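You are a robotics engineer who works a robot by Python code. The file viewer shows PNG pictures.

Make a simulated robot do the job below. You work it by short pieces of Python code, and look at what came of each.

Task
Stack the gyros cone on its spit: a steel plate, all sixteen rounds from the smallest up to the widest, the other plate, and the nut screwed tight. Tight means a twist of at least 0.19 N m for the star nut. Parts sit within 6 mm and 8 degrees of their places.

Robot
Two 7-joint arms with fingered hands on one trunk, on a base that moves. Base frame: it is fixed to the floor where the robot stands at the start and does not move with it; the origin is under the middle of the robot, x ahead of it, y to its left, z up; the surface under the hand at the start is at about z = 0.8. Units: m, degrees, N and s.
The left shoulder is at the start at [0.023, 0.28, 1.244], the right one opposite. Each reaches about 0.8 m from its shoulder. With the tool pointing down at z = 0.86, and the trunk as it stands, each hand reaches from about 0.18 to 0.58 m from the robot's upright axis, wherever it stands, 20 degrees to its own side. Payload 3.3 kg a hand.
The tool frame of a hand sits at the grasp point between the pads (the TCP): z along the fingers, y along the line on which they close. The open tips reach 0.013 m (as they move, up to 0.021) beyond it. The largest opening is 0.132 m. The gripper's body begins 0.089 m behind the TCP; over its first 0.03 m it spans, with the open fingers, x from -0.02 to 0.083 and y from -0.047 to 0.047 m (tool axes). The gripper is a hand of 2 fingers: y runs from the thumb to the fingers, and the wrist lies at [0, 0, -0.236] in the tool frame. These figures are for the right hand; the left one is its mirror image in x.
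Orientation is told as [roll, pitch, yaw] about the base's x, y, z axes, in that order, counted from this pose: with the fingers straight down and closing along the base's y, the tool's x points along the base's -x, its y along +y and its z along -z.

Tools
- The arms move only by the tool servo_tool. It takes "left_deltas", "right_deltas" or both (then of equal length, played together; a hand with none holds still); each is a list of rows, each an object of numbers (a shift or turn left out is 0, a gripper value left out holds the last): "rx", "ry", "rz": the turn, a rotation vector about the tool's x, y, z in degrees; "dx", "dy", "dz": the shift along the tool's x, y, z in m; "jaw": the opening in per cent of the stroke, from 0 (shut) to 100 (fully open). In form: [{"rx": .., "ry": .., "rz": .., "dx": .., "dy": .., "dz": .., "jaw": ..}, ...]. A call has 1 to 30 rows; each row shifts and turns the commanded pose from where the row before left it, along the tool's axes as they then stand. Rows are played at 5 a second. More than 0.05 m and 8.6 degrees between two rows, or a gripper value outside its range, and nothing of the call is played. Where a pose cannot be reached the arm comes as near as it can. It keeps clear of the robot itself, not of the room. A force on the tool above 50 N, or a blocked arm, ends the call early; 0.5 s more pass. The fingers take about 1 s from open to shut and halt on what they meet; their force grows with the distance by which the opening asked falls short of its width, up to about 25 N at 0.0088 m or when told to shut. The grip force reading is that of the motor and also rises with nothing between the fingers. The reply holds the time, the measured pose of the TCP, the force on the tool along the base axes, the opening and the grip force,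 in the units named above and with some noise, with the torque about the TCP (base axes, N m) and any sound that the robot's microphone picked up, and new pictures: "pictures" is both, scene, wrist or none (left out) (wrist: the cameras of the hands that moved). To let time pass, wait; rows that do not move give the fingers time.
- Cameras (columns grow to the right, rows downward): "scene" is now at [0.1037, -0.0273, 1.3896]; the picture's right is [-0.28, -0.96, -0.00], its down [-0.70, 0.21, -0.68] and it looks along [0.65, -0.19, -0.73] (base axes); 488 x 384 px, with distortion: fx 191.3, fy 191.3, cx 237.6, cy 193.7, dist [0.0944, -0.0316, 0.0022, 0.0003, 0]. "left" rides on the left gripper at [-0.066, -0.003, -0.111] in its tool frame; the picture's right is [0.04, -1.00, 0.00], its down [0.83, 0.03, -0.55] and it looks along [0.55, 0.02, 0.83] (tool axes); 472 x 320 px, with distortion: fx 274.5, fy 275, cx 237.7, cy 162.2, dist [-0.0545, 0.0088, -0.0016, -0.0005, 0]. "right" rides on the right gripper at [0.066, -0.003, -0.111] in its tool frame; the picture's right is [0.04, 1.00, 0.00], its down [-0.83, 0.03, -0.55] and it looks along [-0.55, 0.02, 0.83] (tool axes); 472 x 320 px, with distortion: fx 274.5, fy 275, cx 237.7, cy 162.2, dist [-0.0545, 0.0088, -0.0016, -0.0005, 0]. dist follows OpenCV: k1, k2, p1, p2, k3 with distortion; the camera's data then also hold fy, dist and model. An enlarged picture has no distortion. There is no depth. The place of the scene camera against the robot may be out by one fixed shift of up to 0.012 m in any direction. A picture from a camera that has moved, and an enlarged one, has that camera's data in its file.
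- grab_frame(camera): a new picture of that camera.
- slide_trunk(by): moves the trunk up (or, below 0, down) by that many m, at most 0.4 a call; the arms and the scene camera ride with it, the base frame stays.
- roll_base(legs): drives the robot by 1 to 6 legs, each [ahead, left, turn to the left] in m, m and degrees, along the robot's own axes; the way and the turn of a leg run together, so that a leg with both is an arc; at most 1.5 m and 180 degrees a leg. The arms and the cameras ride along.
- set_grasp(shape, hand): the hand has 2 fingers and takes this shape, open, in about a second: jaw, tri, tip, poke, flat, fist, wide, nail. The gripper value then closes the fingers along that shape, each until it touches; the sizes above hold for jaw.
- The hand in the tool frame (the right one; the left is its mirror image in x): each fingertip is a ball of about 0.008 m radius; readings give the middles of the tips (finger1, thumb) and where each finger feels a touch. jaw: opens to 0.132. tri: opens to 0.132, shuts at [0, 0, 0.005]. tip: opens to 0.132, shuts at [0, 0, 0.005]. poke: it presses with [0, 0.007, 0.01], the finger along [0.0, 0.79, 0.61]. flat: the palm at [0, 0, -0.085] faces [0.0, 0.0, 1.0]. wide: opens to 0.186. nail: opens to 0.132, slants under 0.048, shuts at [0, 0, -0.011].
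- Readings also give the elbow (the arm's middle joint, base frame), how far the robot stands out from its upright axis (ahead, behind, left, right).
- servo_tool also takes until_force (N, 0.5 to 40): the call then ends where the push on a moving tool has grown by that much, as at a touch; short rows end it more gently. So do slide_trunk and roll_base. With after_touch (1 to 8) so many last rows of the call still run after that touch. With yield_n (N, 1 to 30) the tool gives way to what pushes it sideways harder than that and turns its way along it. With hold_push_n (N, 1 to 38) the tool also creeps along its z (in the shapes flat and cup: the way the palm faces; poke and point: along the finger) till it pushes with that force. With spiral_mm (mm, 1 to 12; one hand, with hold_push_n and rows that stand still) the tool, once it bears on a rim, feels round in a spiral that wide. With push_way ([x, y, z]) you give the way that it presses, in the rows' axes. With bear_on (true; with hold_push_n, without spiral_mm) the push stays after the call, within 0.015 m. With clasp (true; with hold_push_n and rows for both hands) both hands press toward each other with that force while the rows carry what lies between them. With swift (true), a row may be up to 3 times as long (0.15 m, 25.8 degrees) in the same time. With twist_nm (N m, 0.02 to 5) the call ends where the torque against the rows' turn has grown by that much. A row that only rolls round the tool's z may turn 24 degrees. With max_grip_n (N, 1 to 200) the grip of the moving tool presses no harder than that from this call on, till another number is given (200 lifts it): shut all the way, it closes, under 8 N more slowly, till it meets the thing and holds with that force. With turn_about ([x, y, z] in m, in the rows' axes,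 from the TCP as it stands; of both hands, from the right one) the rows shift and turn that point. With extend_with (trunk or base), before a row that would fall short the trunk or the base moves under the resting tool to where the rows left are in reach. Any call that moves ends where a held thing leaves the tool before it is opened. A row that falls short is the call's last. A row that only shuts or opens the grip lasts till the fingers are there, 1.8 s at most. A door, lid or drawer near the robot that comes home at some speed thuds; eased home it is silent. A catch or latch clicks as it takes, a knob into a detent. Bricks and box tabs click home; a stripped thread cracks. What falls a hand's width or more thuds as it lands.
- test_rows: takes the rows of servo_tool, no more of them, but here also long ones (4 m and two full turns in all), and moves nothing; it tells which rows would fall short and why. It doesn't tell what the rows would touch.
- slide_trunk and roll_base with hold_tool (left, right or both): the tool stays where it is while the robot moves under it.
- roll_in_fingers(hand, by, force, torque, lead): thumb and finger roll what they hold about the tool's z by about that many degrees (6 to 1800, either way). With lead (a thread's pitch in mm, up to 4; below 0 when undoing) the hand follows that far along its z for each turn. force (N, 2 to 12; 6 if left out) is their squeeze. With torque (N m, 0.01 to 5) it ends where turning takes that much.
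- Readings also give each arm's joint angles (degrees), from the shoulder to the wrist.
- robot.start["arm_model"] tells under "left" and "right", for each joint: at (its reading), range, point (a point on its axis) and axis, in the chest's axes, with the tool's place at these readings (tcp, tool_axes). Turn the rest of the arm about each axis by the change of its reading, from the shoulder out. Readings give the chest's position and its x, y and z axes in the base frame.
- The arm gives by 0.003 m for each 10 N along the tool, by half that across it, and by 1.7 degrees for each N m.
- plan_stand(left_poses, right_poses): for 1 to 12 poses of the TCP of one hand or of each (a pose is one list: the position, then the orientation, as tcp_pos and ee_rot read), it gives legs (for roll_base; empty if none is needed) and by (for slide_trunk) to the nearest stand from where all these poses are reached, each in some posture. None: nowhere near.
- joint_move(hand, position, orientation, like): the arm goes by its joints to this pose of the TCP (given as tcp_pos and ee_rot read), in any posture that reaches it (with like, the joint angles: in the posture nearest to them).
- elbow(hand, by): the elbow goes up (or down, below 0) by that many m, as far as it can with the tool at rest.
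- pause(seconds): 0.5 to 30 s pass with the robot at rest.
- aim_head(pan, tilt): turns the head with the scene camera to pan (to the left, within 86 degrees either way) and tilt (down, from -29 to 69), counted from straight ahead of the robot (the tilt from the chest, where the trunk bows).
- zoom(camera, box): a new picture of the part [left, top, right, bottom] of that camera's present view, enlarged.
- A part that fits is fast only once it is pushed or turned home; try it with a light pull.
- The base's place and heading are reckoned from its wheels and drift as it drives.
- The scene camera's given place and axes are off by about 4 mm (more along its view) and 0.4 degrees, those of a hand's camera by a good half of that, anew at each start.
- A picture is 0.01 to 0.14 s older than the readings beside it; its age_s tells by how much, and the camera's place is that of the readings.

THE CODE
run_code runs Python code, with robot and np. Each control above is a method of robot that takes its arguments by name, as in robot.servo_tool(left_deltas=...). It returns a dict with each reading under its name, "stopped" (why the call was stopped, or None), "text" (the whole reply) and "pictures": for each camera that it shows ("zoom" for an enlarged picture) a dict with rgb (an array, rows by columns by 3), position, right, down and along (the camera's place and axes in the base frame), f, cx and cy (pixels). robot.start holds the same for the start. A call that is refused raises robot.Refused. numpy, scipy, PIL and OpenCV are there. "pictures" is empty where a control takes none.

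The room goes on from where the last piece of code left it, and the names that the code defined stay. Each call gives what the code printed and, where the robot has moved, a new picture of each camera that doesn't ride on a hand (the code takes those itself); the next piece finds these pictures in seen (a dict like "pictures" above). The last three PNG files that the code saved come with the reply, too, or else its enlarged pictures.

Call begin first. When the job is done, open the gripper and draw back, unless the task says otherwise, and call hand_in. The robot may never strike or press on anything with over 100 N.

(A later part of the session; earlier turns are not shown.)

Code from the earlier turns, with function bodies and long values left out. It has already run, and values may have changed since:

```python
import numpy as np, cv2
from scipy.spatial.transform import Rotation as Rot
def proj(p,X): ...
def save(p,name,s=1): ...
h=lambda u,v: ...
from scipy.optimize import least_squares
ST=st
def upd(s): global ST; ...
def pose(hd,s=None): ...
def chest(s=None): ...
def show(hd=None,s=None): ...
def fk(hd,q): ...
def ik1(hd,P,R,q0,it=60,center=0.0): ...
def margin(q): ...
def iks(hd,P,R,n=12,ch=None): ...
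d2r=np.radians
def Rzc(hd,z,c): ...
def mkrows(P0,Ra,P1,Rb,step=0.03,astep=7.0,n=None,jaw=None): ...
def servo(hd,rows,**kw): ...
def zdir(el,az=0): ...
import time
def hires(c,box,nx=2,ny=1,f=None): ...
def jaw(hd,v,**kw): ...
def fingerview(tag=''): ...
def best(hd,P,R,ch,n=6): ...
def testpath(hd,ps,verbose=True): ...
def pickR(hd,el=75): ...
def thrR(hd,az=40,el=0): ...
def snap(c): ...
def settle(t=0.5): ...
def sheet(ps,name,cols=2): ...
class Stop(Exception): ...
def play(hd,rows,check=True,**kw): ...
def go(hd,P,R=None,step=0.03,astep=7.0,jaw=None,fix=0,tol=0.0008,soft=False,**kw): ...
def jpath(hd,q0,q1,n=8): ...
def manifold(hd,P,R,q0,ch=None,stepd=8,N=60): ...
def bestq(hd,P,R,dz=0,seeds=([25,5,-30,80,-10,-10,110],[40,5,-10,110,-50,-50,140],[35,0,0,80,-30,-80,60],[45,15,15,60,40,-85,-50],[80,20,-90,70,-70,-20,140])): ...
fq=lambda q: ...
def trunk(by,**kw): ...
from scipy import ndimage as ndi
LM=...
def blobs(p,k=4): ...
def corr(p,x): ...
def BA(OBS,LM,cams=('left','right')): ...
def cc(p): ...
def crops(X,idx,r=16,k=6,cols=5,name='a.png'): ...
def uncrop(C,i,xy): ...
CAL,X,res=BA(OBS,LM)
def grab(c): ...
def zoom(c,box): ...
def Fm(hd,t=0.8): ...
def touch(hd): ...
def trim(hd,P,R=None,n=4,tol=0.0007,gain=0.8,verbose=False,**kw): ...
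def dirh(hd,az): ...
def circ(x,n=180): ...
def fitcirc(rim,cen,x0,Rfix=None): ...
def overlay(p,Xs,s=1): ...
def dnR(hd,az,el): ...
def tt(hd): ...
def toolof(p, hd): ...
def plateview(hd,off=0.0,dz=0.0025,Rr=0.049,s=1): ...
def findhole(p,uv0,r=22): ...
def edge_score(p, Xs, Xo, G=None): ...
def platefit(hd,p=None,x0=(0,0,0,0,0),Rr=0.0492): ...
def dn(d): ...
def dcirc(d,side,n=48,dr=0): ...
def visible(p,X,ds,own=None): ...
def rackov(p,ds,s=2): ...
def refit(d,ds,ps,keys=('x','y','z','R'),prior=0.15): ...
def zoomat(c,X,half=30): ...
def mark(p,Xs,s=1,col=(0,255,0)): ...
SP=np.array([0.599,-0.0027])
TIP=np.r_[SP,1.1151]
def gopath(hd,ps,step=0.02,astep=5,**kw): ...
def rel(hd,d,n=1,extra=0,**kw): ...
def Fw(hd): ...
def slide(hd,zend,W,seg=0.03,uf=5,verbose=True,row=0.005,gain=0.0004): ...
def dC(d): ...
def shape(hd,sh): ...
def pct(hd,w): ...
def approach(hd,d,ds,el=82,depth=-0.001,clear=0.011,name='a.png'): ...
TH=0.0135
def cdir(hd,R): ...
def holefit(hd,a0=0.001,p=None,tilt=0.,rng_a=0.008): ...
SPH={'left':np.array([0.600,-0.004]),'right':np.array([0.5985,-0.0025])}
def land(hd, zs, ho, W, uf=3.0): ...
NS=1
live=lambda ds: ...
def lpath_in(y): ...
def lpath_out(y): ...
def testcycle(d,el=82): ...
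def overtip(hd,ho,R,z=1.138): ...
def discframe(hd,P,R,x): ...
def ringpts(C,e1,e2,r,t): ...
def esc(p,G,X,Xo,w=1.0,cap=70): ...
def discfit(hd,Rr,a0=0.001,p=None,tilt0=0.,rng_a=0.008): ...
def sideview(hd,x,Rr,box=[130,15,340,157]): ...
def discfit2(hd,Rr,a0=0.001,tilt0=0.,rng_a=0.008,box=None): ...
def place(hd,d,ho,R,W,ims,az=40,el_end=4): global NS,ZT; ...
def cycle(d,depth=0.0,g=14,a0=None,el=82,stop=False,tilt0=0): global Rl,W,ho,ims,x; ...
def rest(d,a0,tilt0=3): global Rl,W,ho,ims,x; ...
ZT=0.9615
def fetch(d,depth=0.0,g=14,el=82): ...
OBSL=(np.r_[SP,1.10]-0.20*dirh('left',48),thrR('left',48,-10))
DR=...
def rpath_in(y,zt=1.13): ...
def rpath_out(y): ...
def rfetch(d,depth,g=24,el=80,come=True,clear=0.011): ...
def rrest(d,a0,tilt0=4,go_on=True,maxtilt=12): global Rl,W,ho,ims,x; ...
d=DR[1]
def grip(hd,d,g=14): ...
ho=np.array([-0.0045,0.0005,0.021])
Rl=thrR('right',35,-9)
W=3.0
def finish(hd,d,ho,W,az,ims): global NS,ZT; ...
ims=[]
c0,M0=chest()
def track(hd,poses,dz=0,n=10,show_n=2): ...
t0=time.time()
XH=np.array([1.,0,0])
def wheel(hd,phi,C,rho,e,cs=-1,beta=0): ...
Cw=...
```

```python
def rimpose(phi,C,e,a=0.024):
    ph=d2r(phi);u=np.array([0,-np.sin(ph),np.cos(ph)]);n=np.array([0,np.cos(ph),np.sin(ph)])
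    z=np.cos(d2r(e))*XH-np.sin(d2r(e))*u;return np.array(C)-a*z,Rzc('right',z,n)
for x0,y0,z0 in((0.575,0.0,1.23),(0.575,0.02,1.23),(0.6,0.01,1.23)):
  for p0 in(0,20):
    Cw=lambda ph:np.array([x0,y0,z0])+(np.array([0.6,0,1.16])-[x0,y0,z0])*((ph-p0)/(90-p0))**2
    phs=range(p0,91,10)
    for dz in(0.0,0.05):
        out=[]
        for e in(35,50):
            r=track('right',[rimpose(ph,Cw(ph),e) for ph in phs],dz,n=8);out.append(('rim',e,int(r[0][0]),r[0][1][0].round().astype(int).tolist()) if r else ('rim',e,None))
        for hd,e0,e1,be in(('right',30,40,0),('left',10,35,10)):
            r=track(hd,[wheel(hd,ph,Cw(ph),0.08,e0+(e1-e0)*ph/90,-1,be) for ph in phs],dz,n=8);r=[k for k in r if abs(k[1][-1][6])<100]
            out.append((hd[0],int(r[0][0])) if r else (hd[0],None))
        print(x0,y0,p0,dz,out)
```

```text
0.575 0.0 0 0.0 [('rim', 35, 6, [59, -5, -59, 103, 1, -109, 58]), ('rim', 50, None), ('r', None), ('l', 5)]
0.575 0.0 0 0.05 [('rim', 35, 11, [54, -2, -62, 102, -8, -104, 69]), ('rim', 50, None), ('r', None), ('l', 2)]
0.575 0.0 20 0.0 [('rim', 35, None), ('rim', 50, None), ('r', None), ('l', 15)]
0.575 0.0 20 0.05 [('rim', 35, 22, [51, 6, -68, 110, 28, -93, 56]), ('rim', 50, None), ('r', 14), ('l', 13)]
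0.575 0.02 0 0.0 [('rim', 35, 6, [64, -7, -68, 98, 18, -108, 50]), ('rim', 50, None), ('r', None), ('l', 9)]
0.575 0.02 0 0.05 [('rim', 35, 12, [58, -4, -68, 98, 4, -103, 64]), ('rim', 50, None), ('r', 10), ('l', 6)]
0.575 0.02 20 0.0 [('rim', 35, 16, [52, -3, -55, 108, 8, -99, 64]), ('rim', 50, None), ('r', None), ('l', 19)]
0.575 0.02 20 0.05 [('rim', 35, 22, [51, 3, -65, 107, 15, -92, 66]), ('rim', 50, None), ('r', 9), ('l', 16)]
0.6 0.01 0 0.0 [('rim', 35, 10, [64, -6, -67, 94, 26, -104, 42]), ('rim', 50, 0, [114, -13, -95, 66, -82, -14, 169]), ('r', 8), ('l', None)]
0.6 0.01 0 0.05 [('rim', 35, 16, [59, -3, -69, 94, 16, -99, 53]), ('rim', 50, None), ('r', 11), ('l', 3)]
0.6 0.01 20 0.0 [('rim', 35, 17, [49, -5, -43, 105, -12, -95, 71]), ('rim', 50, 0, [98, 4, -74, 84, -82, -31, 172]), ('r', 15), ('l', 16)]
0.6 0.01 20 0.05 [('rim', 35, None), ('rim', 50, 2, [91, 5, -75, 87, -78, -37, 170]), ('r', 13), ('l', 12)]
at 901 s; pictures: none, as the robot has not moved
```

```python
d=DR[3];C=dC(d);Rk=pickR('right',80)
go('right',[0.53,-0.1,1.1],thrR('right',38,0))
ims=rfetch(d,-0.019,come=True,clear=0.012)[1:]
po=rpath_out(d['y']);gopath('right',po[:3],step=0.03,astep=7);tt('right');show('right');ims.append(grab('right'));settle(1.5);ims.append(grab('right'));tt('right')
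sheet(ims,'a.png')
```

```text
every row is in reach
refit dx,dy 0.002 -0.001
err [-0.0001  0.0004 -0.0002]
  t 916.1 w 0.1854 g 0.1 tips [[-0.1, 100.9, -12.2], [0.4, -102.3, -14.7]] touch None
  t 918.9 w 0.1601 g 19.1 tips [[-0.1, 82.2, -1.2], [-0.2, -85.9, -3.5]] touch [[0.4, 76.1, -3.1], [0.1, -79.6, -6.1]]
  t 919.9 w 0.1585 g 23.7 tips [[0.7, 80.6, 0.2], [0.0, -84.6, -1.5]] touch [[-0.4, 75.4, 0.7], [0.2, -79.3, -4.7]]
right P [ 0.5657 -0.3285  0.9198] z [ 0.168 -0.002 -0.986] y [ 0.986 -0.001  0.168] F [-3.1 -0.3  6.4] T [0.02 0.13 0.03] w 0.1585 g 23.7 q [79, 28, -109, 57, -56, -1, 122]
  t 921.3 w 0.1538 g 24.1 tips [[0.7, 80.6, 0.2], [0.0, -84.6, -1.5]] touch [[-0.7, 75.9, 0.8], [0.2, -78.9, -4.6]]
right P [ 0.5675 -0.3275  0.9318] z [ 0.167 -0.002 -0.986] y [ 0.986 -0.001  0.167] F [ 0.3 -0.3 -3.1] T [0. 0. 0.] w 0.1538 g 24.1 q [80, 29, -108, 60, -58, -2, 123]
  t 922.8 w 0.1537 g 24.2 tips [[0.7, 80.6, 0.2], [0.0, -84.6, -1.5]] touch [[0.3, 75.2, 1.4], [-0.2, -79.2, -4.2]]
right P [ 0.5666 -0.3273  0.9946] z [ 0.167 -0.002 -0.986] y [ 0.986 -0.001  0.167] F [-1.   0.3 -2.8] T [0.01 0.03 0.  ] w 0.1537 g 24.2 q [87, 33, -106, 68, -65, -2, 126]
  t 927.4 w 0.1518 g 24.4 tips [[0.0, 79.3, 1.3], [0.0, -84.6, -1.5]] touch [[0.8, 75.0, 0.6], [0.3, -79.4, -5.3]]
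right P [ 0.5693 -0.2829  1.1692] z [ 0.819  0.221 -0.529] y [ 0.481 -0.767  0.424] F [-0.3 -0.1 -3.7] T [-0.02  0.06  0.01] w 0.1518 g 24.4 q [84, 68, -92, 125, -31, -39, 169]
  t 928.9 w 0.1533 g 23.7 tips [[-0.6, 79.9, 1.5], [-0.3, -85.7, -1.9]] touch [[-0.5, 74.1, 0.4], [0.2, -79.2, -5.0]]
at 929 s; pictures: scene, a.png
```

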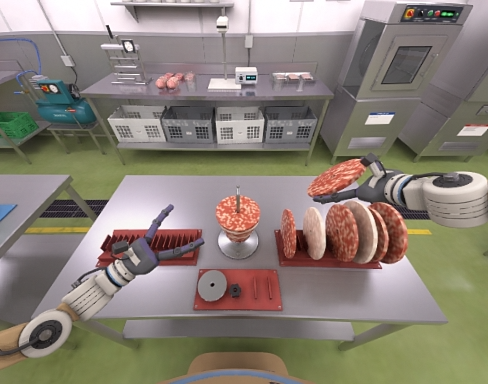

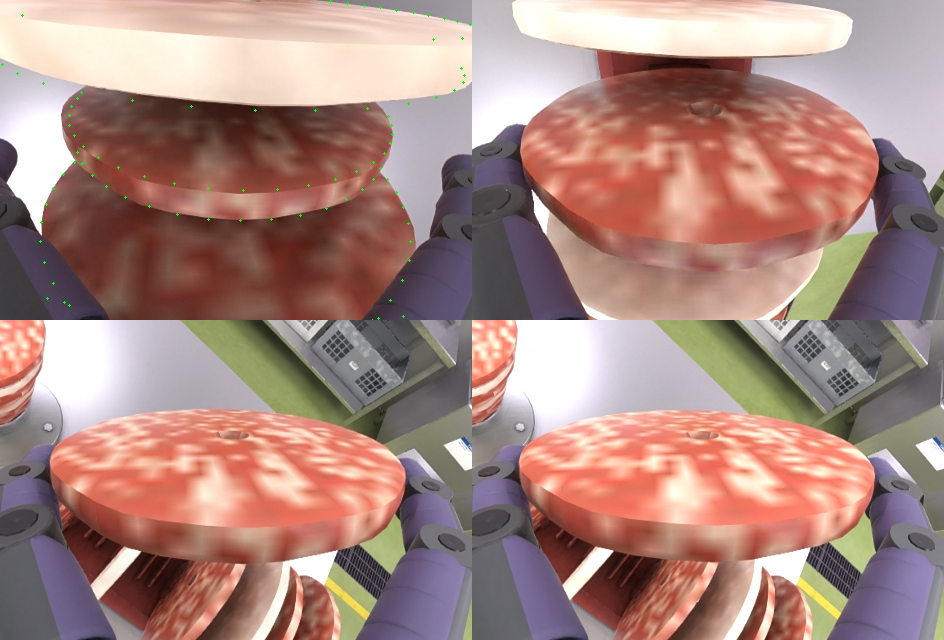

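```python
Rl=thrR('right',40,-12);ho=np.array([-0.005,0.0,0.023]);T=np.r_[SPH['right'],1.16]-Rl@ho
gopath('right',[([0.57,-0.2,1.18],thrR('right',38,0)),(T+[-0.03,-0.04,0.01],Rl),(T,Rl)],step=0.03,astep=6);tt('right');show('right')
pw=grab('right');zs=zoom('left',[110,0,360,170]);P,R=pose('right')
save(mark(pw,[P+R@ho],2),'a.png');save(mark(zs,[TIP,P+R@ho],2),'b.png')
```

```text
t 932.9 w 0.1514 g 23.9 tips [[1.2, 80.8, 1.3], [-0.3, -84.2, -2.1]] touch [[-0.6, 74.7, 0.8], [0.8, -78.9, -2.3]]
right P [ 0.5806 -0.0182  1.1577] z [0.749 0.629 0.21 ] y [ 0.643 -0.766  0.003] F [ 0.1  0.9 -3.6] T [-0.04  0.06  0.01] w 0.1514 g 23.9 q [47, 26, -94, 90, 46, -5, 139]
at 933 s; pictures: scene, a.png, b.png
```

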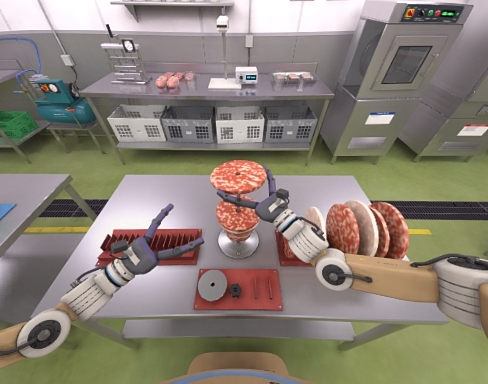

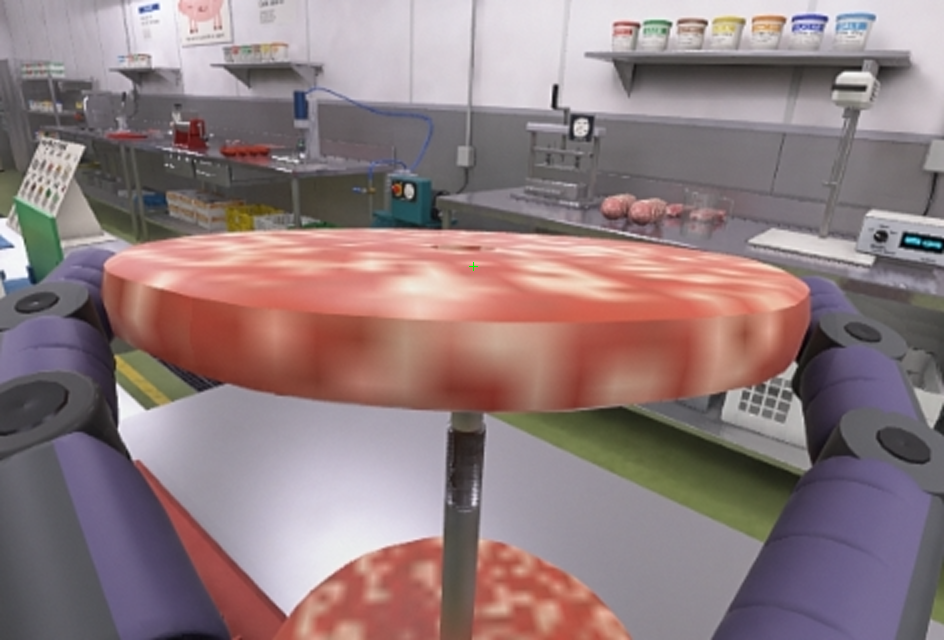

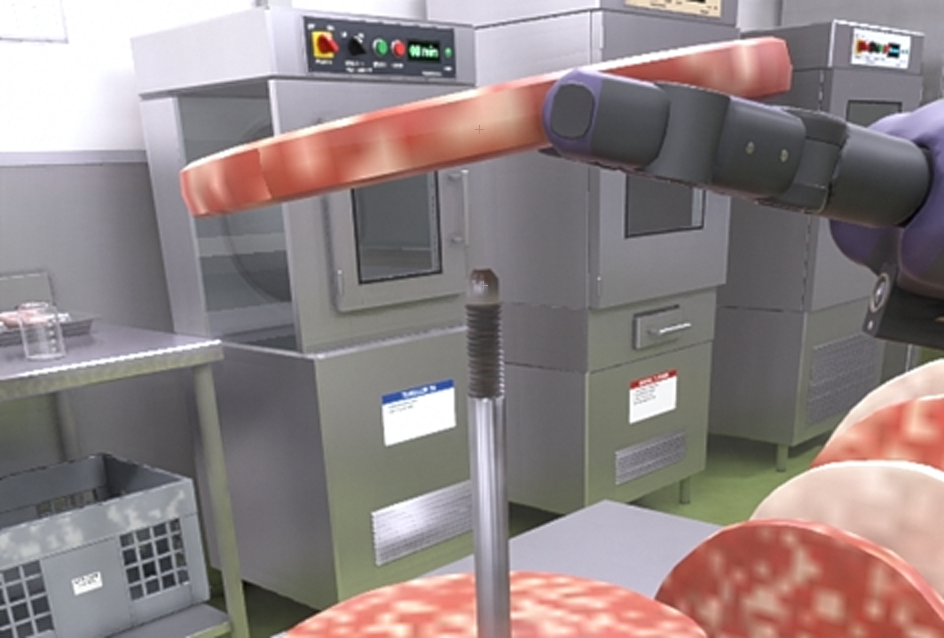

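```python
ho=np.array([-0.0062,-0.0036,0.0213]);Rl=thrR('right',40,-20)
T=np.r_[SPH['right'],1.137]-Rl@ho
go('right',T,Rl,step=0.01,astep=4);e=pose('right')[0]-T;print(e)
if np.hypot(*e[:2])>0.002: rel('right',[-0.7*e[0],-0.7*e[1],0])
zs=zoom('left',[110,0,360,170])
rel('right',[0,0,-0.04],n=8,until_force=5);show('right');tt('right')
sheet([zs,grab('right'),zoom('left',[110,5,360,175])],'a.png')
```

```text
[-0.      0.0002 -0.0003]
right P [ 0.5834 -0.0211  1.0965] z [0.722 0.606 0.335] y [ 0.643 -0.766  0.001] F [-1.6  0.4 -4. ] T [-0.04  0.03  0.03] w 0.1516 g 23.9 q [36, 12, -88, 58, 54, 20, 148]
  t 936.7 w 0.1516 g 23.9 tips [[0.6, 79.6, 1.0], [0.5, -84.9, -1.8]] touch [[-0.5, 74.1, -0.7], [0.3, -78.7, -5.0]]
at 937 s; pictures: scene, a.png
```

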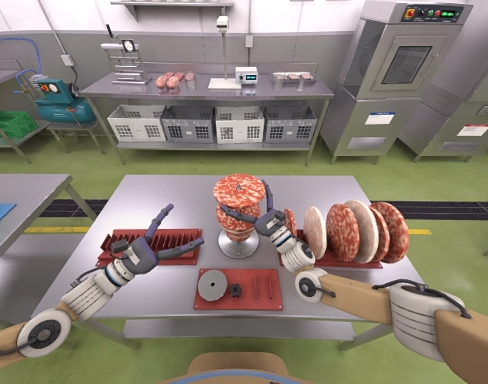

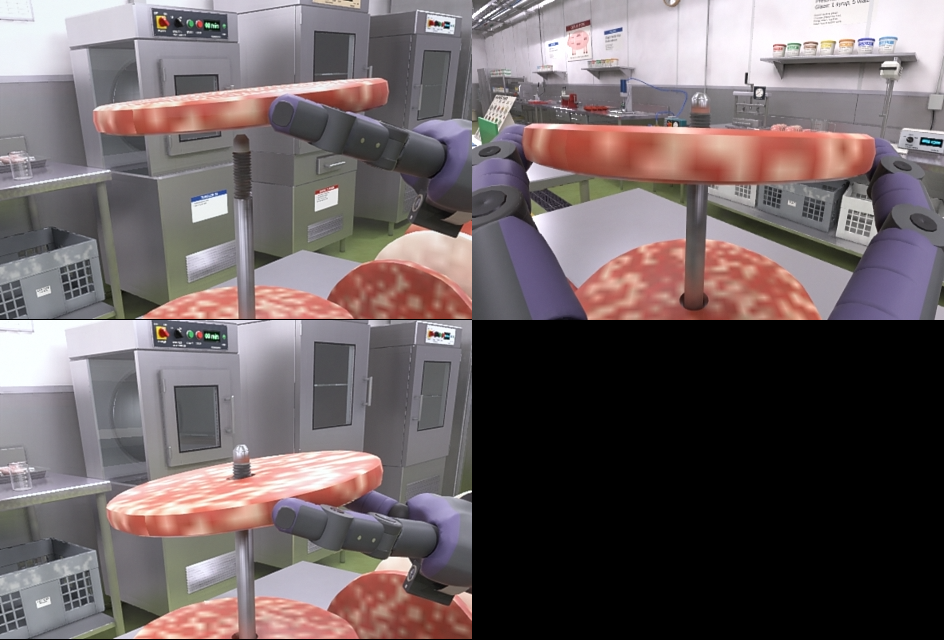

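```python
ho=np.array([-0.009,-0.0036,0.020]);Rl=thrR('right',36,-14);W=3.3
go('right',np.r_[SPH['right'],1.06]-Rl@ho,Rl,step=0.005,astep=1.5,until_force=9);show('right');tt('right');ims=[zoom('left',[110,20,360,190])]
r=slide('right',1.02,W,seg=0.04,uf=7);print(r);ims.append(zoom('left',[110,60,360,230]))
sheet(ims,'a.png')
```

```text
right P [ 0.583  -0.0171  1.0657] z [0.786 0.569 0.244] y [ 0.586 -0.81  -0.001] F [-2.8 -0.9 -2.2] T [-0.04  0.07  0.03] w 0.1517 g 24.8 q [34, 11, -90, 58, 54, 12, 145]
  t 938.5 w 0.1517 g 24.8 tips [[0.6, 79.6, 1.0], [0.5, -84.9, -1.8]] touch [[0.0, 73.3, -0.6], [0.1, -79.1, -5.9]]
[ 0.582  -0.0184  1.0247] [-3.9 -1.1  2.6] 0.1515 24.5 
[ 0.5812 -0.0177  1.0195] [0.4 0.4 1.4] 0.1515 23.6 
end
at 942 s; pictures: scene, a.png
```

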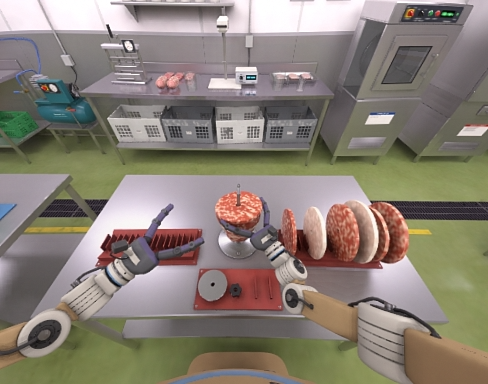

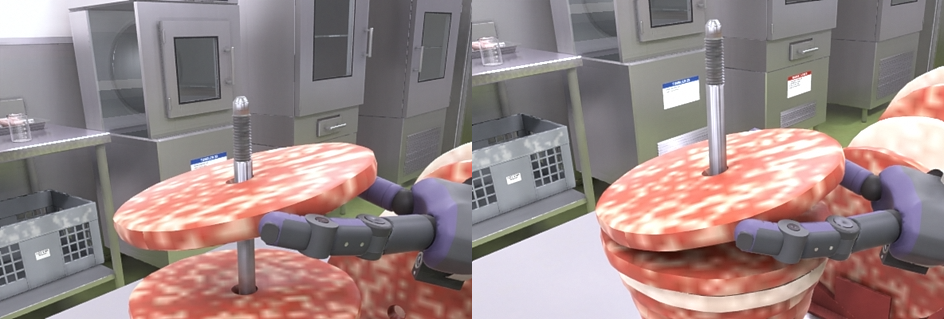

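```python
ho=np.array([-0.003,-0.0036,0.0225]);Rl=thrR('right',35,-5)
go('right',np.r_[SPH['right'],1.002]-Rl@ho,Rl,step=0.004,astep=2,until_force=10,soft=True);show('right');tt('right')
ims=[];finish('right',d,ho,W,35,ims);ims.append(zoom('left',[110,100,360,270]));sheet(ims,'a.png');print(NS,ZT)
```

```text
right P [ 0.5815 -0.0196  1.0039] z [0.813 0.576 0.089] y [ 0.578 -0.816 -0.002] F [-0.4  1.1 -1.3] T [ 0.06 -0.08  0.05] w 0.1515 g 24.0 q [32, 10, -87, 54, 46, 12, 143]
  t 943.9 w 0.1515 g 24.0 tips [[0.6, 79.6, 1.0], [0.1, -84.5, -2.2]] touch [[-0.3, 73.7, -0.4], [-0.6, -79.9, -3.9]]
 land 0.9938 [-0.3 -0.1  2.5]
landed 0.9938 expected 0.9952
  t 947.7 w 0.186 g 0.0 tips [[0.4, 102.7, -12.6], [0.0, -102.4, -15.5]] touch None
10 1.002
at 950 s; pictures: scene, a.png
```

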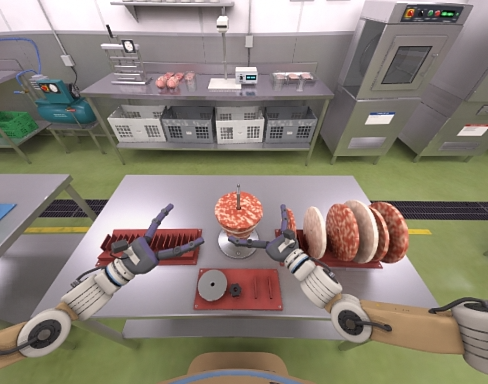

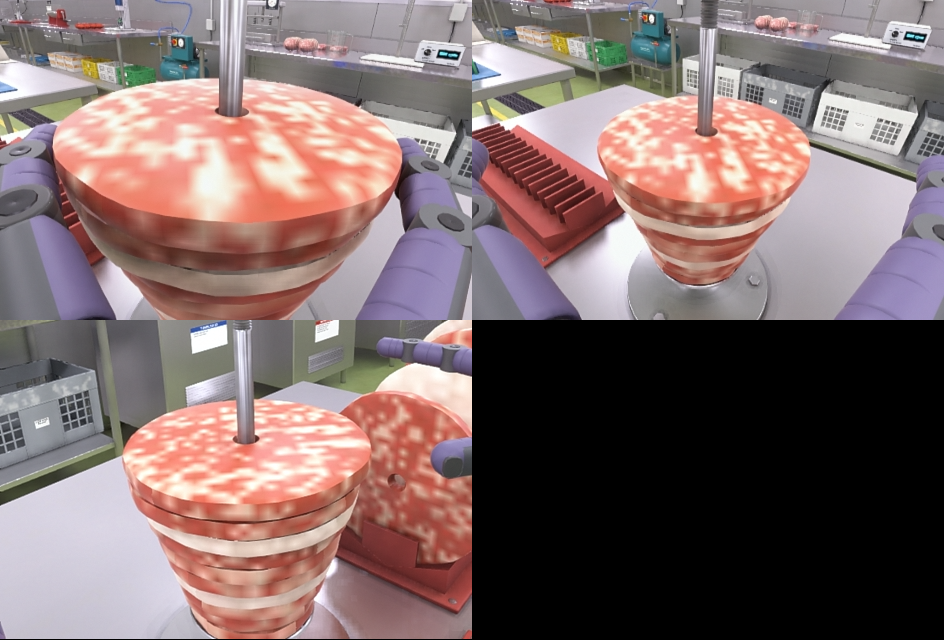

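```python
def pinchR(el): return Rzc('right',zdir(el),[0,0,-1]) if el<89 else Rzc('right',zdir(90),[-1,0,0])
def rows2(seqL,seqR):
    out={}
    for hd,seq in(('left',seqL),('right',seqR)):
        P0,Ra=pose(hd);rows=[]
        for P,R in seq: rows+=mkrows(P0,Ra,P,R,n=1);P0,Ra=P,R
        out[hd+'_deltas']=rows
    return out
def test2(kw):
    t=robot.test_rows(**kw)['text'];return '\n'.join(x for x in t.split('\n') if 'fingertips at' not in x)
def servo2(kw,**k): return upd(robot.servo_tool(**kw,**k))
def ball(hd):
    P,R=pose(hd);return P+0.005*R[:,2]
def wheelseq(C0,C1,der,del_,yaw=0,N=16):
    seq={'left':[],'right':[]}
    for i in range(1,N+1):
        s_=i/N;Q=Rot.from_euler('z',yaw*s_**2,degrees=True).as_matrix()@Rot.from_euler('x',90*s_,degrees=True).as_matrix();Cc=C0+(C1-C0)*s_**2
        for hd,de in(('left',del_),('right',der)):
            P,R=pose(hd);B=P+0.005*R[:,2];c=cdir(hd,R);ax=np.cross(R[:,2],c)  # turning z toward c (inward)
            R2=Q@Rot.from_rotvec(ax*d2r(de*s_)).as_matrix()@R;B2=Cc+Q@(B-C0);seq[hd].append((B2-0.005*R2[:,2],R2))
    return rows2(seq['left'],seq['right'])
shape('right','jaw');shape('left','jaw');jaw('right',26);jaw('left',30)
go('right',[0.52,-0.12,1.12],thrR('right',35,0));trunk(0.035);go('left',*OBSL)
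pth=[([0.57,-0.22,1.15],thrR('right',20,15)),([0.57,-0.24,1.13],Rzc('right',zdir(28,10),[0,1,0])),([0.56,-0.22,1.10],pinchR(40))]
R_=0.088;rho=R_-0.016;C0=np.array([0.585,0.015,1.142+R_]);Pr0=wheel('right',0,C0,rho,30)
t=testpath('right',pth+[([0.565,-0.1885,0.98],pinchR(40)),([0.565,-0.1885,1.2],pinchR(35)),([0.575,-0.15,1.3],pinchR(30)),Pr0])
if 'every' in t:
    gopath('right',pth,step=0.035,astep=8);gopath('right',[([0.565,-0.1885,1.2],pinchR(35)),([0.575,-0.15,1.3],pinchR(30)),Pr0],step=0.035,astep=8);show()
Pl0=wheel('left',0,C0,rho,10,beta=10);print(Pl0)
testpath('left',[([0.47,0.08,1.14],thrR('left',20,-10)),(Pl0[0]-0.09*Pl0[1][:,2],Pl0[1]),Pl0])
```

```text
every row is in reach
left P [0.4651 0.1472 1.1   ] z [ 0.661 -0.73   0.174] y [ 0.742  0.67  -0.004] F [-0.8  0.4 -1.1] T [ 0.02 -0.02 -0.03] w 0.0388 g 0.0 q [-3, 37, -35, 97, 0, 30, 118]
right P [0.5801 0.0157 1.3033] z [ 0.866 -0.006 -0.5  ] y [ 0.004  1.    -0.004] F [ 0.5 -0.9 -0.8] T [-0.   -0.03  0.02] w 0.0324 g 0.1 q [63, -8, -57, 97, -9, -105, -24]
(array([0.5676, 0.015 , 1.1582]), array([[ 0.1736, -0.    ,  0.9848],
       [ 0.    ,  1.    ,  0.    ],
       [-0.9848,  0.    ,  0.1736]]))
left hand would fall short: row 2, 3 (row 2: the arm would meet the robot's body; short by 0.011 m and 3.0 degrees; the last pose is in reach with the trunk moved by -0.35 m; with extend_with the robot looks for a place from which the rows are in reach)
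at 973 s; pictures: scene
```

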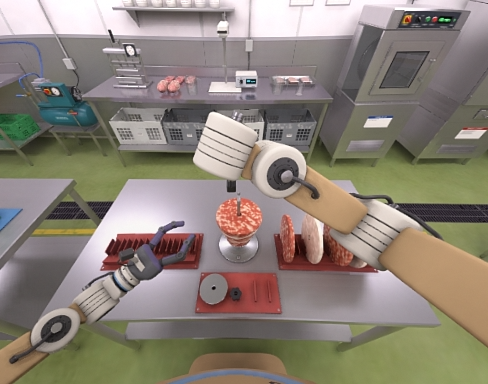

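```python
for x0,y0 in((0.585,0.015),(0.585,0.045),(0.60,0.06),(0.60,0.08)):
    C0=np.array([x0,y0,1.142+R_]);print(x0,y0,'R:',testpath('right',[wheel('right',0,C0,rho,30)],False)[:120])
    for e in(0,10):
        Pl0=wheel('left',0,C0,rho,e,beta=10)
        print('   L',e,testpath('left',[([0.50,0.12,1.14],thrR('left',20,-10)),(Pl0[0]-0.06*Pl0[1][:,2],Pl0[1]),Pl0],False)[:150])
```

```text
0.585 0.015 R: every row is in reach
   L 0 left hand would fall short: row 2, 3 (row 2: the arm would meet the robot's body; short by 0.012 m and 2.0 degrees; the last pose is in reach with the
   L 10 left hand would fall short: row 2, 3 (row 2: the arm would meet the robot's body; short by 0.012 m and 2.0 degrees; the last pose is in reach with the
0.585 0.045 R: every row is in reach
   L 0 every row is in reach
   L 10 left hand would fall short: row 3 (row 3: the arm would meet the robot's body; short by 0.009 m and 0.0 degrees; the last pose is in reach with the tr
0.6 0.06 R: every row is in reach
   L 0 every row is in reach
   L 10 every row is in reach
0.6 0.08 R: right hand would fall short: row 1 (row 1: the arm would meet the robot's body; short by 0.014 m and 0.0 degrees; no cle
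   L 0 every row is in reach
   L 10 every row is in reach
at 973 s; pictures: scene
```

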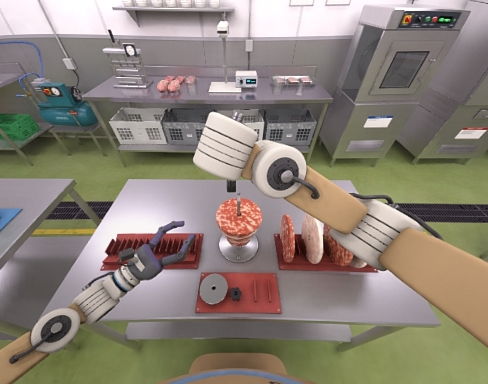

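```python
C0=np.array([0.595,0.055,1.232]);C1=np.r_[0.599,-0.003,1.16]
go('right',*wheel('right',0,C0,rho,30));Pl0=wheel('left',0,C0,rho,5,beta=10)
gopath('left',[([0.50,0.12,1.14],thrR('left',20,-10)),(Pl0[0]-0.06*Pl0[1][:,2],Pl0[1]),Pl0],step=0.03,astep=7);show()
kw=wheelseq(C0,C1,10,30,yaw=-5);t=test2(kw);print(t)
if 'every' in t:
    servo2(kw);show()
    sheet([grab('left'),grab('right')],'a.png');save(grab('scene'),'b.png',2)
```

```text
left P [0.5771 0.0522 1.1637] z [ 0.996 -0.011  0.09 ] y [0.01  1.    0.006] F [-0.6 -0.7  0. ] T [0.01 0.   0.  ] w 0.0387 g 0.0 q [16, -6, -61, 84, 60, -7, 90]
right P [0.5913 0.0534 1.307 ] z [ 0.865  0.002 -0.502] y [-0.002  1.     0.001] F [0.3 0.3 0.3] T [ 0.01 -0.02  0.01] w 0.0324 g 0.0 q [66, -14, -59, 86, -8, -101, -22]
every row is in reach
left P [0.5869 0.0697 1.1546] z [ 0.767 -0.641 -0.007] y [ 0.006 -0.003  1.   ] F [-0.1  0.5 -0.4] T [0.01 0.   0.01] w 0.0387 g 0.1 q [43, 36, -82, 97, 27, -9, 50]
right P [ 0.5909 -0.0779  1.1579] z [0.818 0.575 0.003] y [-0.004 -0.001  1.   ] F [-0.2 -0.  -0.3] T [0.01 0.02 0.03] w 0.0324 g 0.0 q [6, -4, -1, 98, -35, -14, 5]
at 980 s; pictures: scene, a.png, b.png
```

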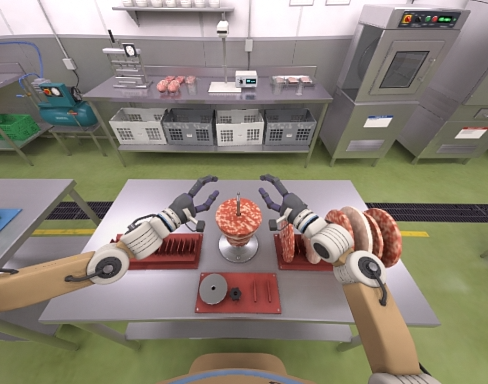

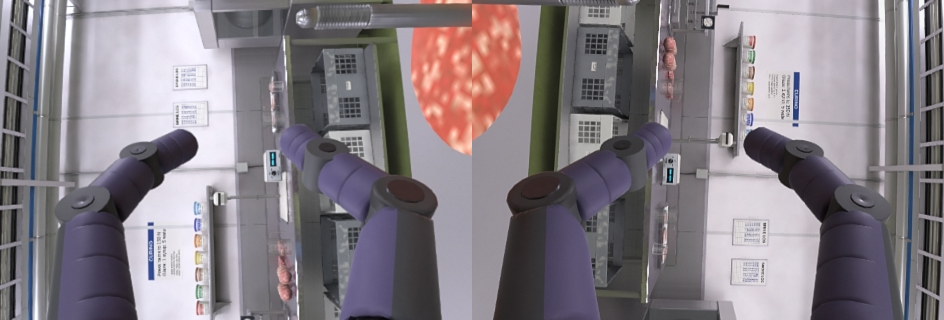

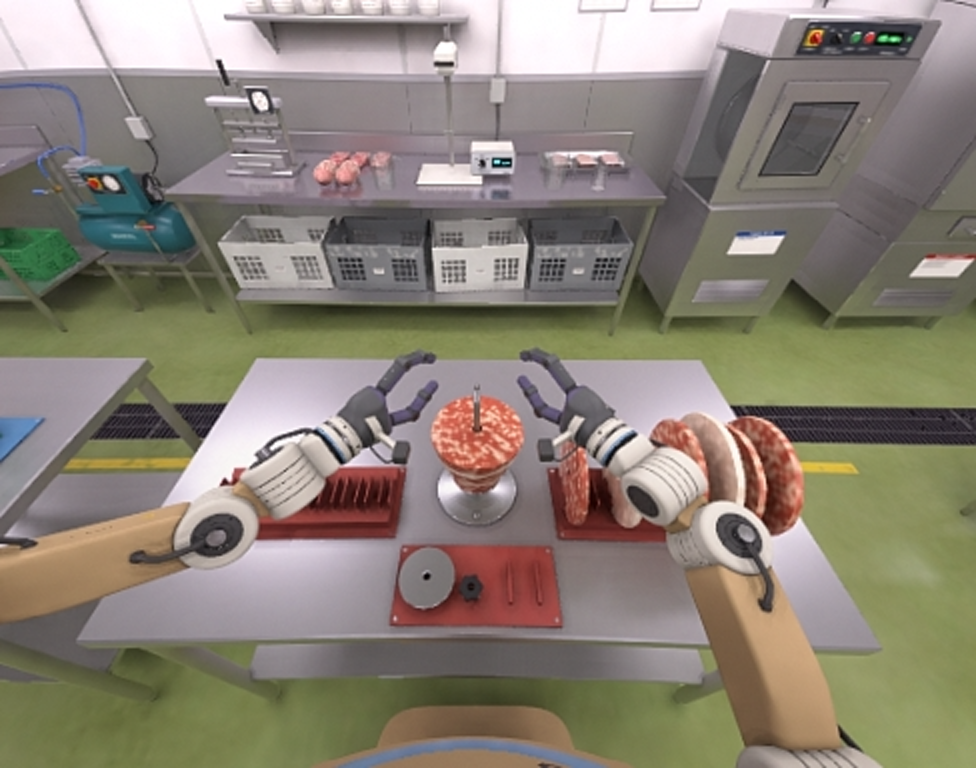

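```python
CAL.pop('scene',None)
Sa=hires('scene',[185,265,295,320],2,1);Sb=zoomat('scene',TIP,32)
obs=[]
b=blobs(Sa,k=1)
def blobs2(p):
    im=p['rgb'].astype(float);red=(im[...,0]-im[...,1])/(im.sum(2)+30);lab,n=ndi.label(red<0.15);out=[]
    for i,sl in enumerate(ndi.find_objects(lab)):
        m=lab[sl]==i+1
        if 40<m.sum()<500 and max(m.shape)<1.6*min(m.shape): y,x=ndi.center_of_mass(ndi.binary_fill_holes(m));out.append([x+sl[1].start,y+sl[0].start])
    return np.array(out)
b=blobs2(Sa)
for nm in('tFL','tFR','tBL','tBR'):
    Xl=np.array(LM[nm]);Xl[2]=0.8065;uv=proj(Sa,[Xl])[0];j=np.linalg.norm(b-uv,axis=1).argmin();print(nm,uv,b[j]-uv);obs.append((Sa,Xl,b[j]))
save(mark(Sa,[o[1] for o in obs]),'a.png');save(mark(Sb,[np.r_[SP,1.12]],2),'b.png')
```

```text
tFL [150.7377 304.1438] [-1.277  -5.5731]
tFR [673.9049 307.6145] [-4.706  -4.7297]
tBL [179.159   89.3054] [-1.0895 -4.9234]
tBR [649.9614  92.1841] [-6.8801 -4.428 ]
at 980 s; pictures: a.png, b.png
```

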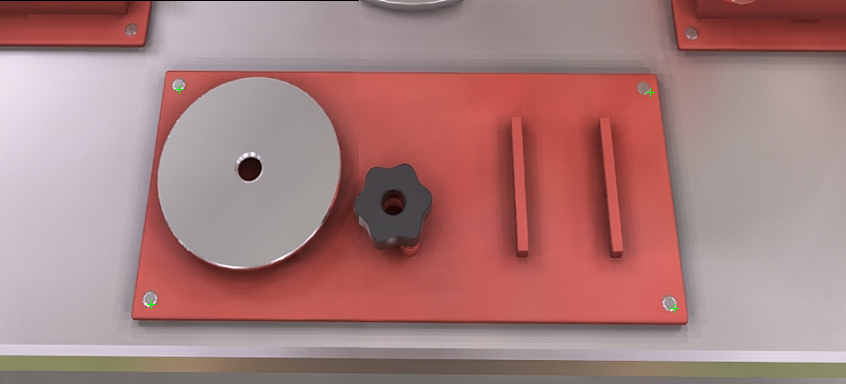

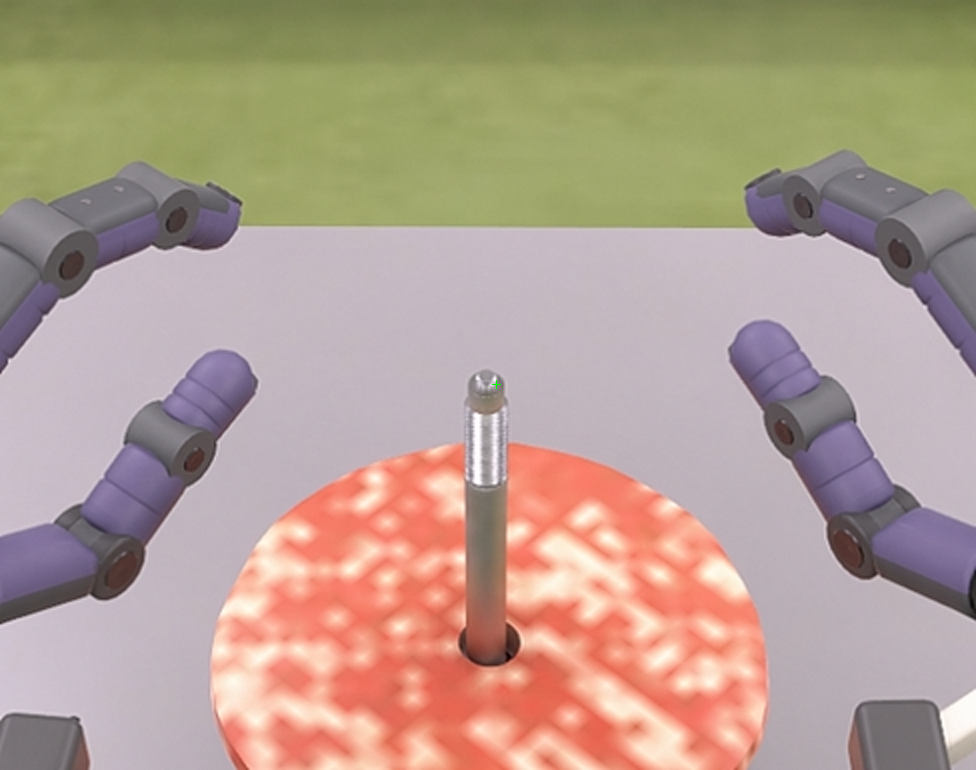

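```python
obs.append((Sb,np.r_[SP,1.12],np.array(h(486,377))));wts=[1,1,1,1,4]
so=least_squares(lambda x:np.r_[np.ravel([w*(proj(corr(p,x),[X_])[0]-uv)/2 for (p,X_,uv),w in zip(obs,wts)]),x/[.008,.008,.008,.007,.007,.007]],np.zeros(6),x_scale=1e-3);CAL['scene']=so.x;print(so.x,so.fun[:10].round(1))
WAITL=(np.array([0.52,0.17,1.14]),thrR('left',20,-8))
def left_to_wait():
    P,R=pose('left');gopath('left',[([0.54,0.16,1.17],R),WAITL],step=0.035,astep=8)
def right_to_rack(y):
    P,R=pose('right');gopath('right',[([0.55,-0.17,1.17],R),([0.56,min(y,-0.22),1.12],pinchR(40))],step=0.035,astep=8)
left_to_wait();right_to_rack(DR[0]['y']);show()
def pinch(d,el=40,inset=0.016,g=24,op=26):
    Rk=pinchR(el);B=dC(d)+[0,0,d['R']-inset];T=B-0.005*Rk[:,2]
    go('right',T+[0,0,0.055],Rk,jaw=op);go('right',T+[0,0,0.03],Rk,step=0.015);trim('right',T+[0,0,0.03],Rk,n=2,tol=0.0012);p=grab('right');im=rackov(p,live(DR),1)
    go('right',T,Rk,step=0.006,until_force=4);print(trim('right',T,Rk,n=3,tol=0.0012));tt('right');im2=rackov(grab('right'),live(DR),1)
    servo('right',[dict(jaw=0),{},{}],max_grip_n=g)
    for k in range(4):
        if ST['right_grip_force']>0.9*g: break
        servo('right',[{},{},{},{}])
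    tt('right');show('right');return [im,im2,grab('right')]
d=DR[0];ims=pinch(d);sheet(ims,'a.png')
```

```text
[ 0.0033  0.0026 -0.0026  0.0011 -0.0012  0.0014] [-0.8 -0.1  0.  -0.7 -0.8  0.2  1.4 -0.2  0.1  0.2]
left P [0.521  0.172  1.1402] z [ 0.932 -0.335  0.139] y [ 0.339  0.941 -0.003] F [-0.4  0.3  0.1] T [0.03 0.02 0.01] w 0.0387 g 0.0 q [15, 38, -72, 107, 52, -3, 118]
right P [ 0.5602 -0.2194  1.1199] z [ 0.766  0.006 -0.643] y [-0.006  1.     0.002] F [0.2 0.2 0.2] T [ 0.04 -0.02  0.  ] w 0.0324 g 0.1 q [28, 16, -15, 115, -85, -81, 14]
[0.0013 0.0002 0.0009]
  t 993.8 w 0.0324 g 0.0 tips [[0.1, 24.7, 5.9], [1.0, -24.8, 4.6]] touch None
  t 995.4 w 0.0087 g 23.7 tips [[0.1, 13.2, 4.6], [0.6, -9.8, 3.6]] touch [[-0.3, 8.1, 5.2], [0.7, -5.0, 4.1]]
right P [ 0.5655 -0.1876  0.9797] z [ 0.767  0.001 -0.641] y [-0.003  1.    -0.002] F [ 1.1  0.6 -0.2] T [ 0.03 -0.    0.01] w 0.0087 g 23.7 q [53, 33, -98, 96, 3, -63, 4]
at 995 s; pictures: scene, a.png
```

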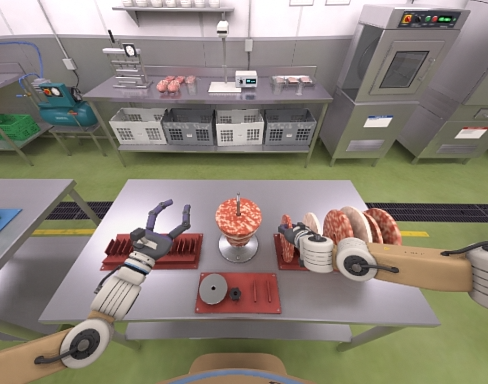

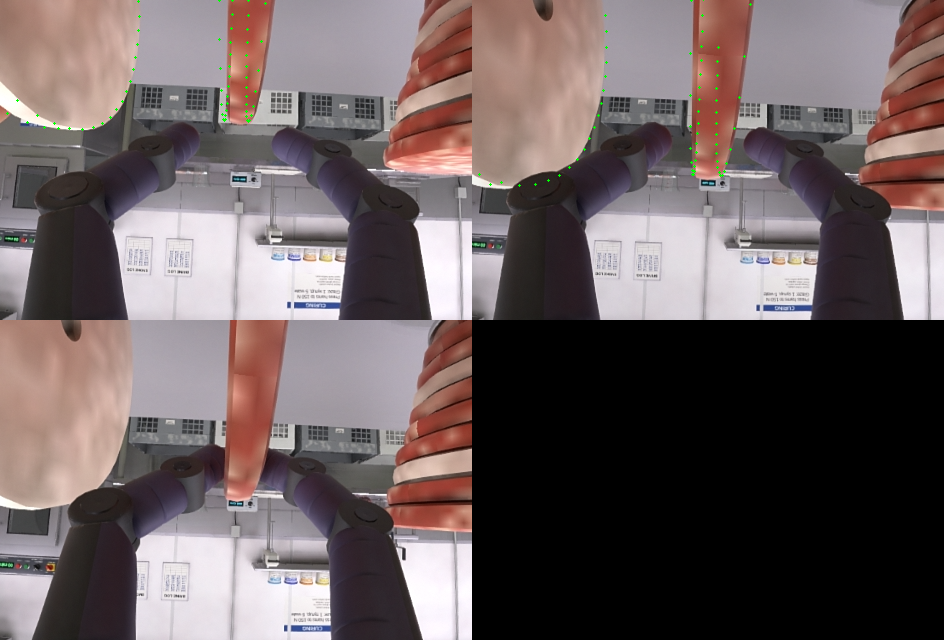

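```python
def carry(d,inset=0.016):
    global C0,rho
    rho=d['R']-inset
    rel('right',[0,0,0.02],n=4,until_force=14)
    if ST['stopped']: raise Stop(ST['stopped'])
    rel('right',[0,0,0.04],n=4);print(Fm('right',0.5));tt('right');d['gone']=True
    zc=1.145+d['R'];y=d['y'];C0=np.array([0.595,0.055,1.235])
    gopath('right',[wheel('right',0,[0.57,y,1.13],rho,36),wheel('right',0,[0.585,max(y,-0.22),zc],rho,30),wheel('right',0,[0.595,0.045,zc],rho,30),wheel('right',0,C0,rho,30)],step=0.03,astep=6)
    settle(1.0);tt('right');show('right')
def left_pre(e=5):
    P,R=pose('right');B=ball('right');nn=R[:,1];dn_=-np.array([0,0,1.])+nn*nn[2];dn_/=np.linalg.norm(dn_);Cd=B+rho*dn_
    Pl0=wheel('left',0,Cd,rho,e,beta=10)
    gopath('left',[([0.50,0.12,1.14],thrR('left',18,-8)),(Pl0[0]-0.065*Pl0[1][:,2],Pl0[1])],step=0.03,astep=7);jaw('left',32,max_grip_n=200) if abs(ST['left_gripper_width']-0.042)>0.006 else None
    return Cd,Pl0
carry(d);Cd,Pl0=left_pre();print(Cd);show('left')
dd=dict(x=Cd[0],y=Cd[1],z=Cd[2],R=d['R'],lean=0.)
pl_=grab('left');sheet([rackov(pl_,[dd],2),rackov(grab('right'),[dd],2)],'a.png',cols=1)
```

```text
[ 0.377  -0.4152 -3.45  ]
  t 998.3 w 0.0087 g 24.0 tips [[0.1, 13.2, 4.6], [0.6, -9.8, 3.6]] touch [[0.7, 8.2, 5.3], [-0.1, -5.4, 4.2]]
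  t 1004.8 w 0.0084 g 24.6 tips [[0.4, 12.3, 4.7], [0.6, -9.8, 3.6]] touch [[0.0, 7.4, 5.2], [-0.1, -5.2, 3.8]]
right P [0.5948 0.0566 1.3125] z [ 0.865  0.002 -0.502] y [-0.002  1.     0.001] F [ 1.2 -0.2 -2.8] T [-0.01  0.02 -0.02] w 0.0084 g 24.6 q [67, -14, -57, 85, -12, -100, -20]
[0.5992 0.0566 1.238 ]
left P [0.5143 0.0537 1.1634] z [ 0.997 -0.003  0.082] y [ 0.004  1.    -0.002] F [-0.6 -0.7  0.2] T [0.01 0.02 0.  ] w 0.0387 g 0.1 q [11, -2, -72, 95, 72, -8, 83]
at 1006 s; pictures: scene, a.png
```

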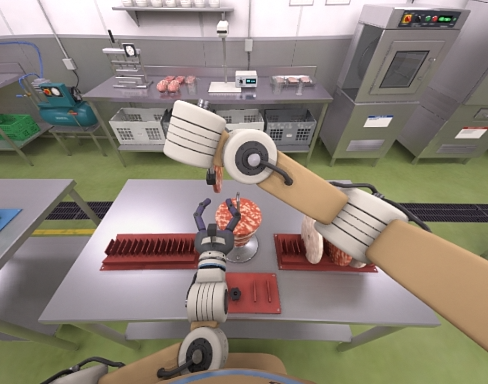

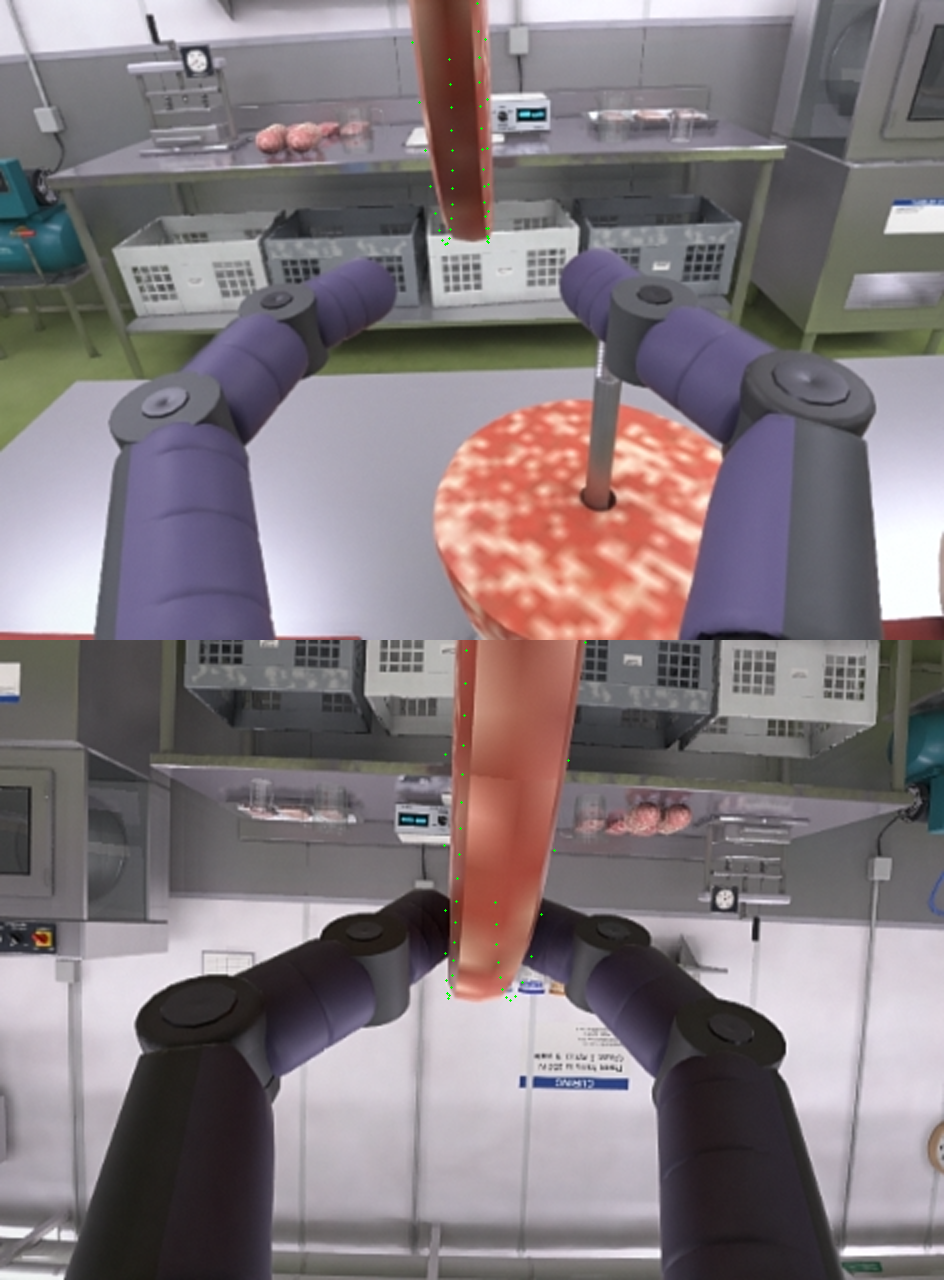

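```python
def left_pinch(Pl0,g=22):
    go('left',*Pl0,step=0.012,until_force=6);print(trim('left',*Pl0,n=3,tol=0.0012));tt('left')
    servo('left',[dict(jaw=0),{},{}],max_grip_n=g)
    for k in range(4):
        if ST['left_grip_force']>0.9*g: break
        servo('left',[{},{},{},{}])
    tt('left');show()
    if not 0.004<ST['left_gripper_width']<0.016: raise Stop('left pinch')
def turn(Cd,z1=1.16):
    C1=np.r_[0.599,-0.003,z1];kw=wheelseq(Cd,C1,15,35,yaw=-5);t=test2(kw)
    if 'every' not in t: raise Stop(t)
    servo2(kw);show();tt('left');tt('right')
    if ST['stopped']: raise Stop(ST['stopped'])
def topview(name='a.png'):
    zc=0.5*(ball('left')[2]+ball('right')[2]);s_=zoomat('scene',np.r_[SP,zc],55);ztop=zc+TH/2
    t=np.linspace(0,2*np.pi,40,endpoint=False);Cc=np.r_[SP,ztop]
    s2=dict(s_);s2['rgb']=overlay(s_,np.r_[ringpts(Cc,XH,np.array([0,1.,0]),0.009,t[::3]),ringpts(Cc,XH,np.array([0,1.,0]),d['R'],t)],2);save(s2['rgb'],name);return s_,ztop
left_pinch(Pl0);turn(Cd);s_,ztop=topview();sheet([mark(grab(hd),[TIP,np.r_[SP,ztop]]) for hd in('left','right')],'b.png')
```

```text
[ 0.     -0.0001 -0.0002]
  t 1010.0 w 0.0387 g 0.0 tips [[-0.5, 27.5, 4.4], [-0.1, -28.1, 4.2]] touch None
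  t 1012.0 w 0.0093 g 22.1 tips [[-0.4, 12.1, 4.9], [1.1, -10.4, 3.3]] touch [[0.1, 7.3, 4.9], [-0.6, -6.0, 3.9]]
left P [0.5819 0.0563 1.1667] z [0.996 0.005 0.087] y [-0.005  1.    -0.002] F [ 0.3 -0.4 -0.7] T [0.   0.   0.02] w 0.0093 g 22.1 q [18, -5, -64, 83, 64, -10, 91]
right P [0.5937 0.0551 1.3115] z [ 0.865  0.002 -0.502] y [-0.001  1.     0.002] F [ 0.1  0.4 -4.2] T [-0.01  0.07 -0.01] w 0.0083 g 23.6 q [67, -15, -57, 85, -12, -101, -20]
Traceback (most recent call last):
  File "code122", line 19, in <module>
    left_pinch(Pl0);turn(Cd);s_,ztop=topview();sheet([mark(grab(hd),[TIP,np.r_[SP,ztop]]) for hd in('left','right')],'b.png')
                    ~~~~^^^^
  File "code122", line 12, in turn
    if 'every' not in t: raise Stop(t)
                         ^^^^^^^^^^^^^
Stop: right hand would fall short: row 8 (row 8: the arm would meet the robot's body; short by 0.008 m and 4.0 degrees; another posture of the arm reaches the last pose; with extend_with the robot looks for a place from which the rows are in reach)
at 1012 s; pictures: scene
```

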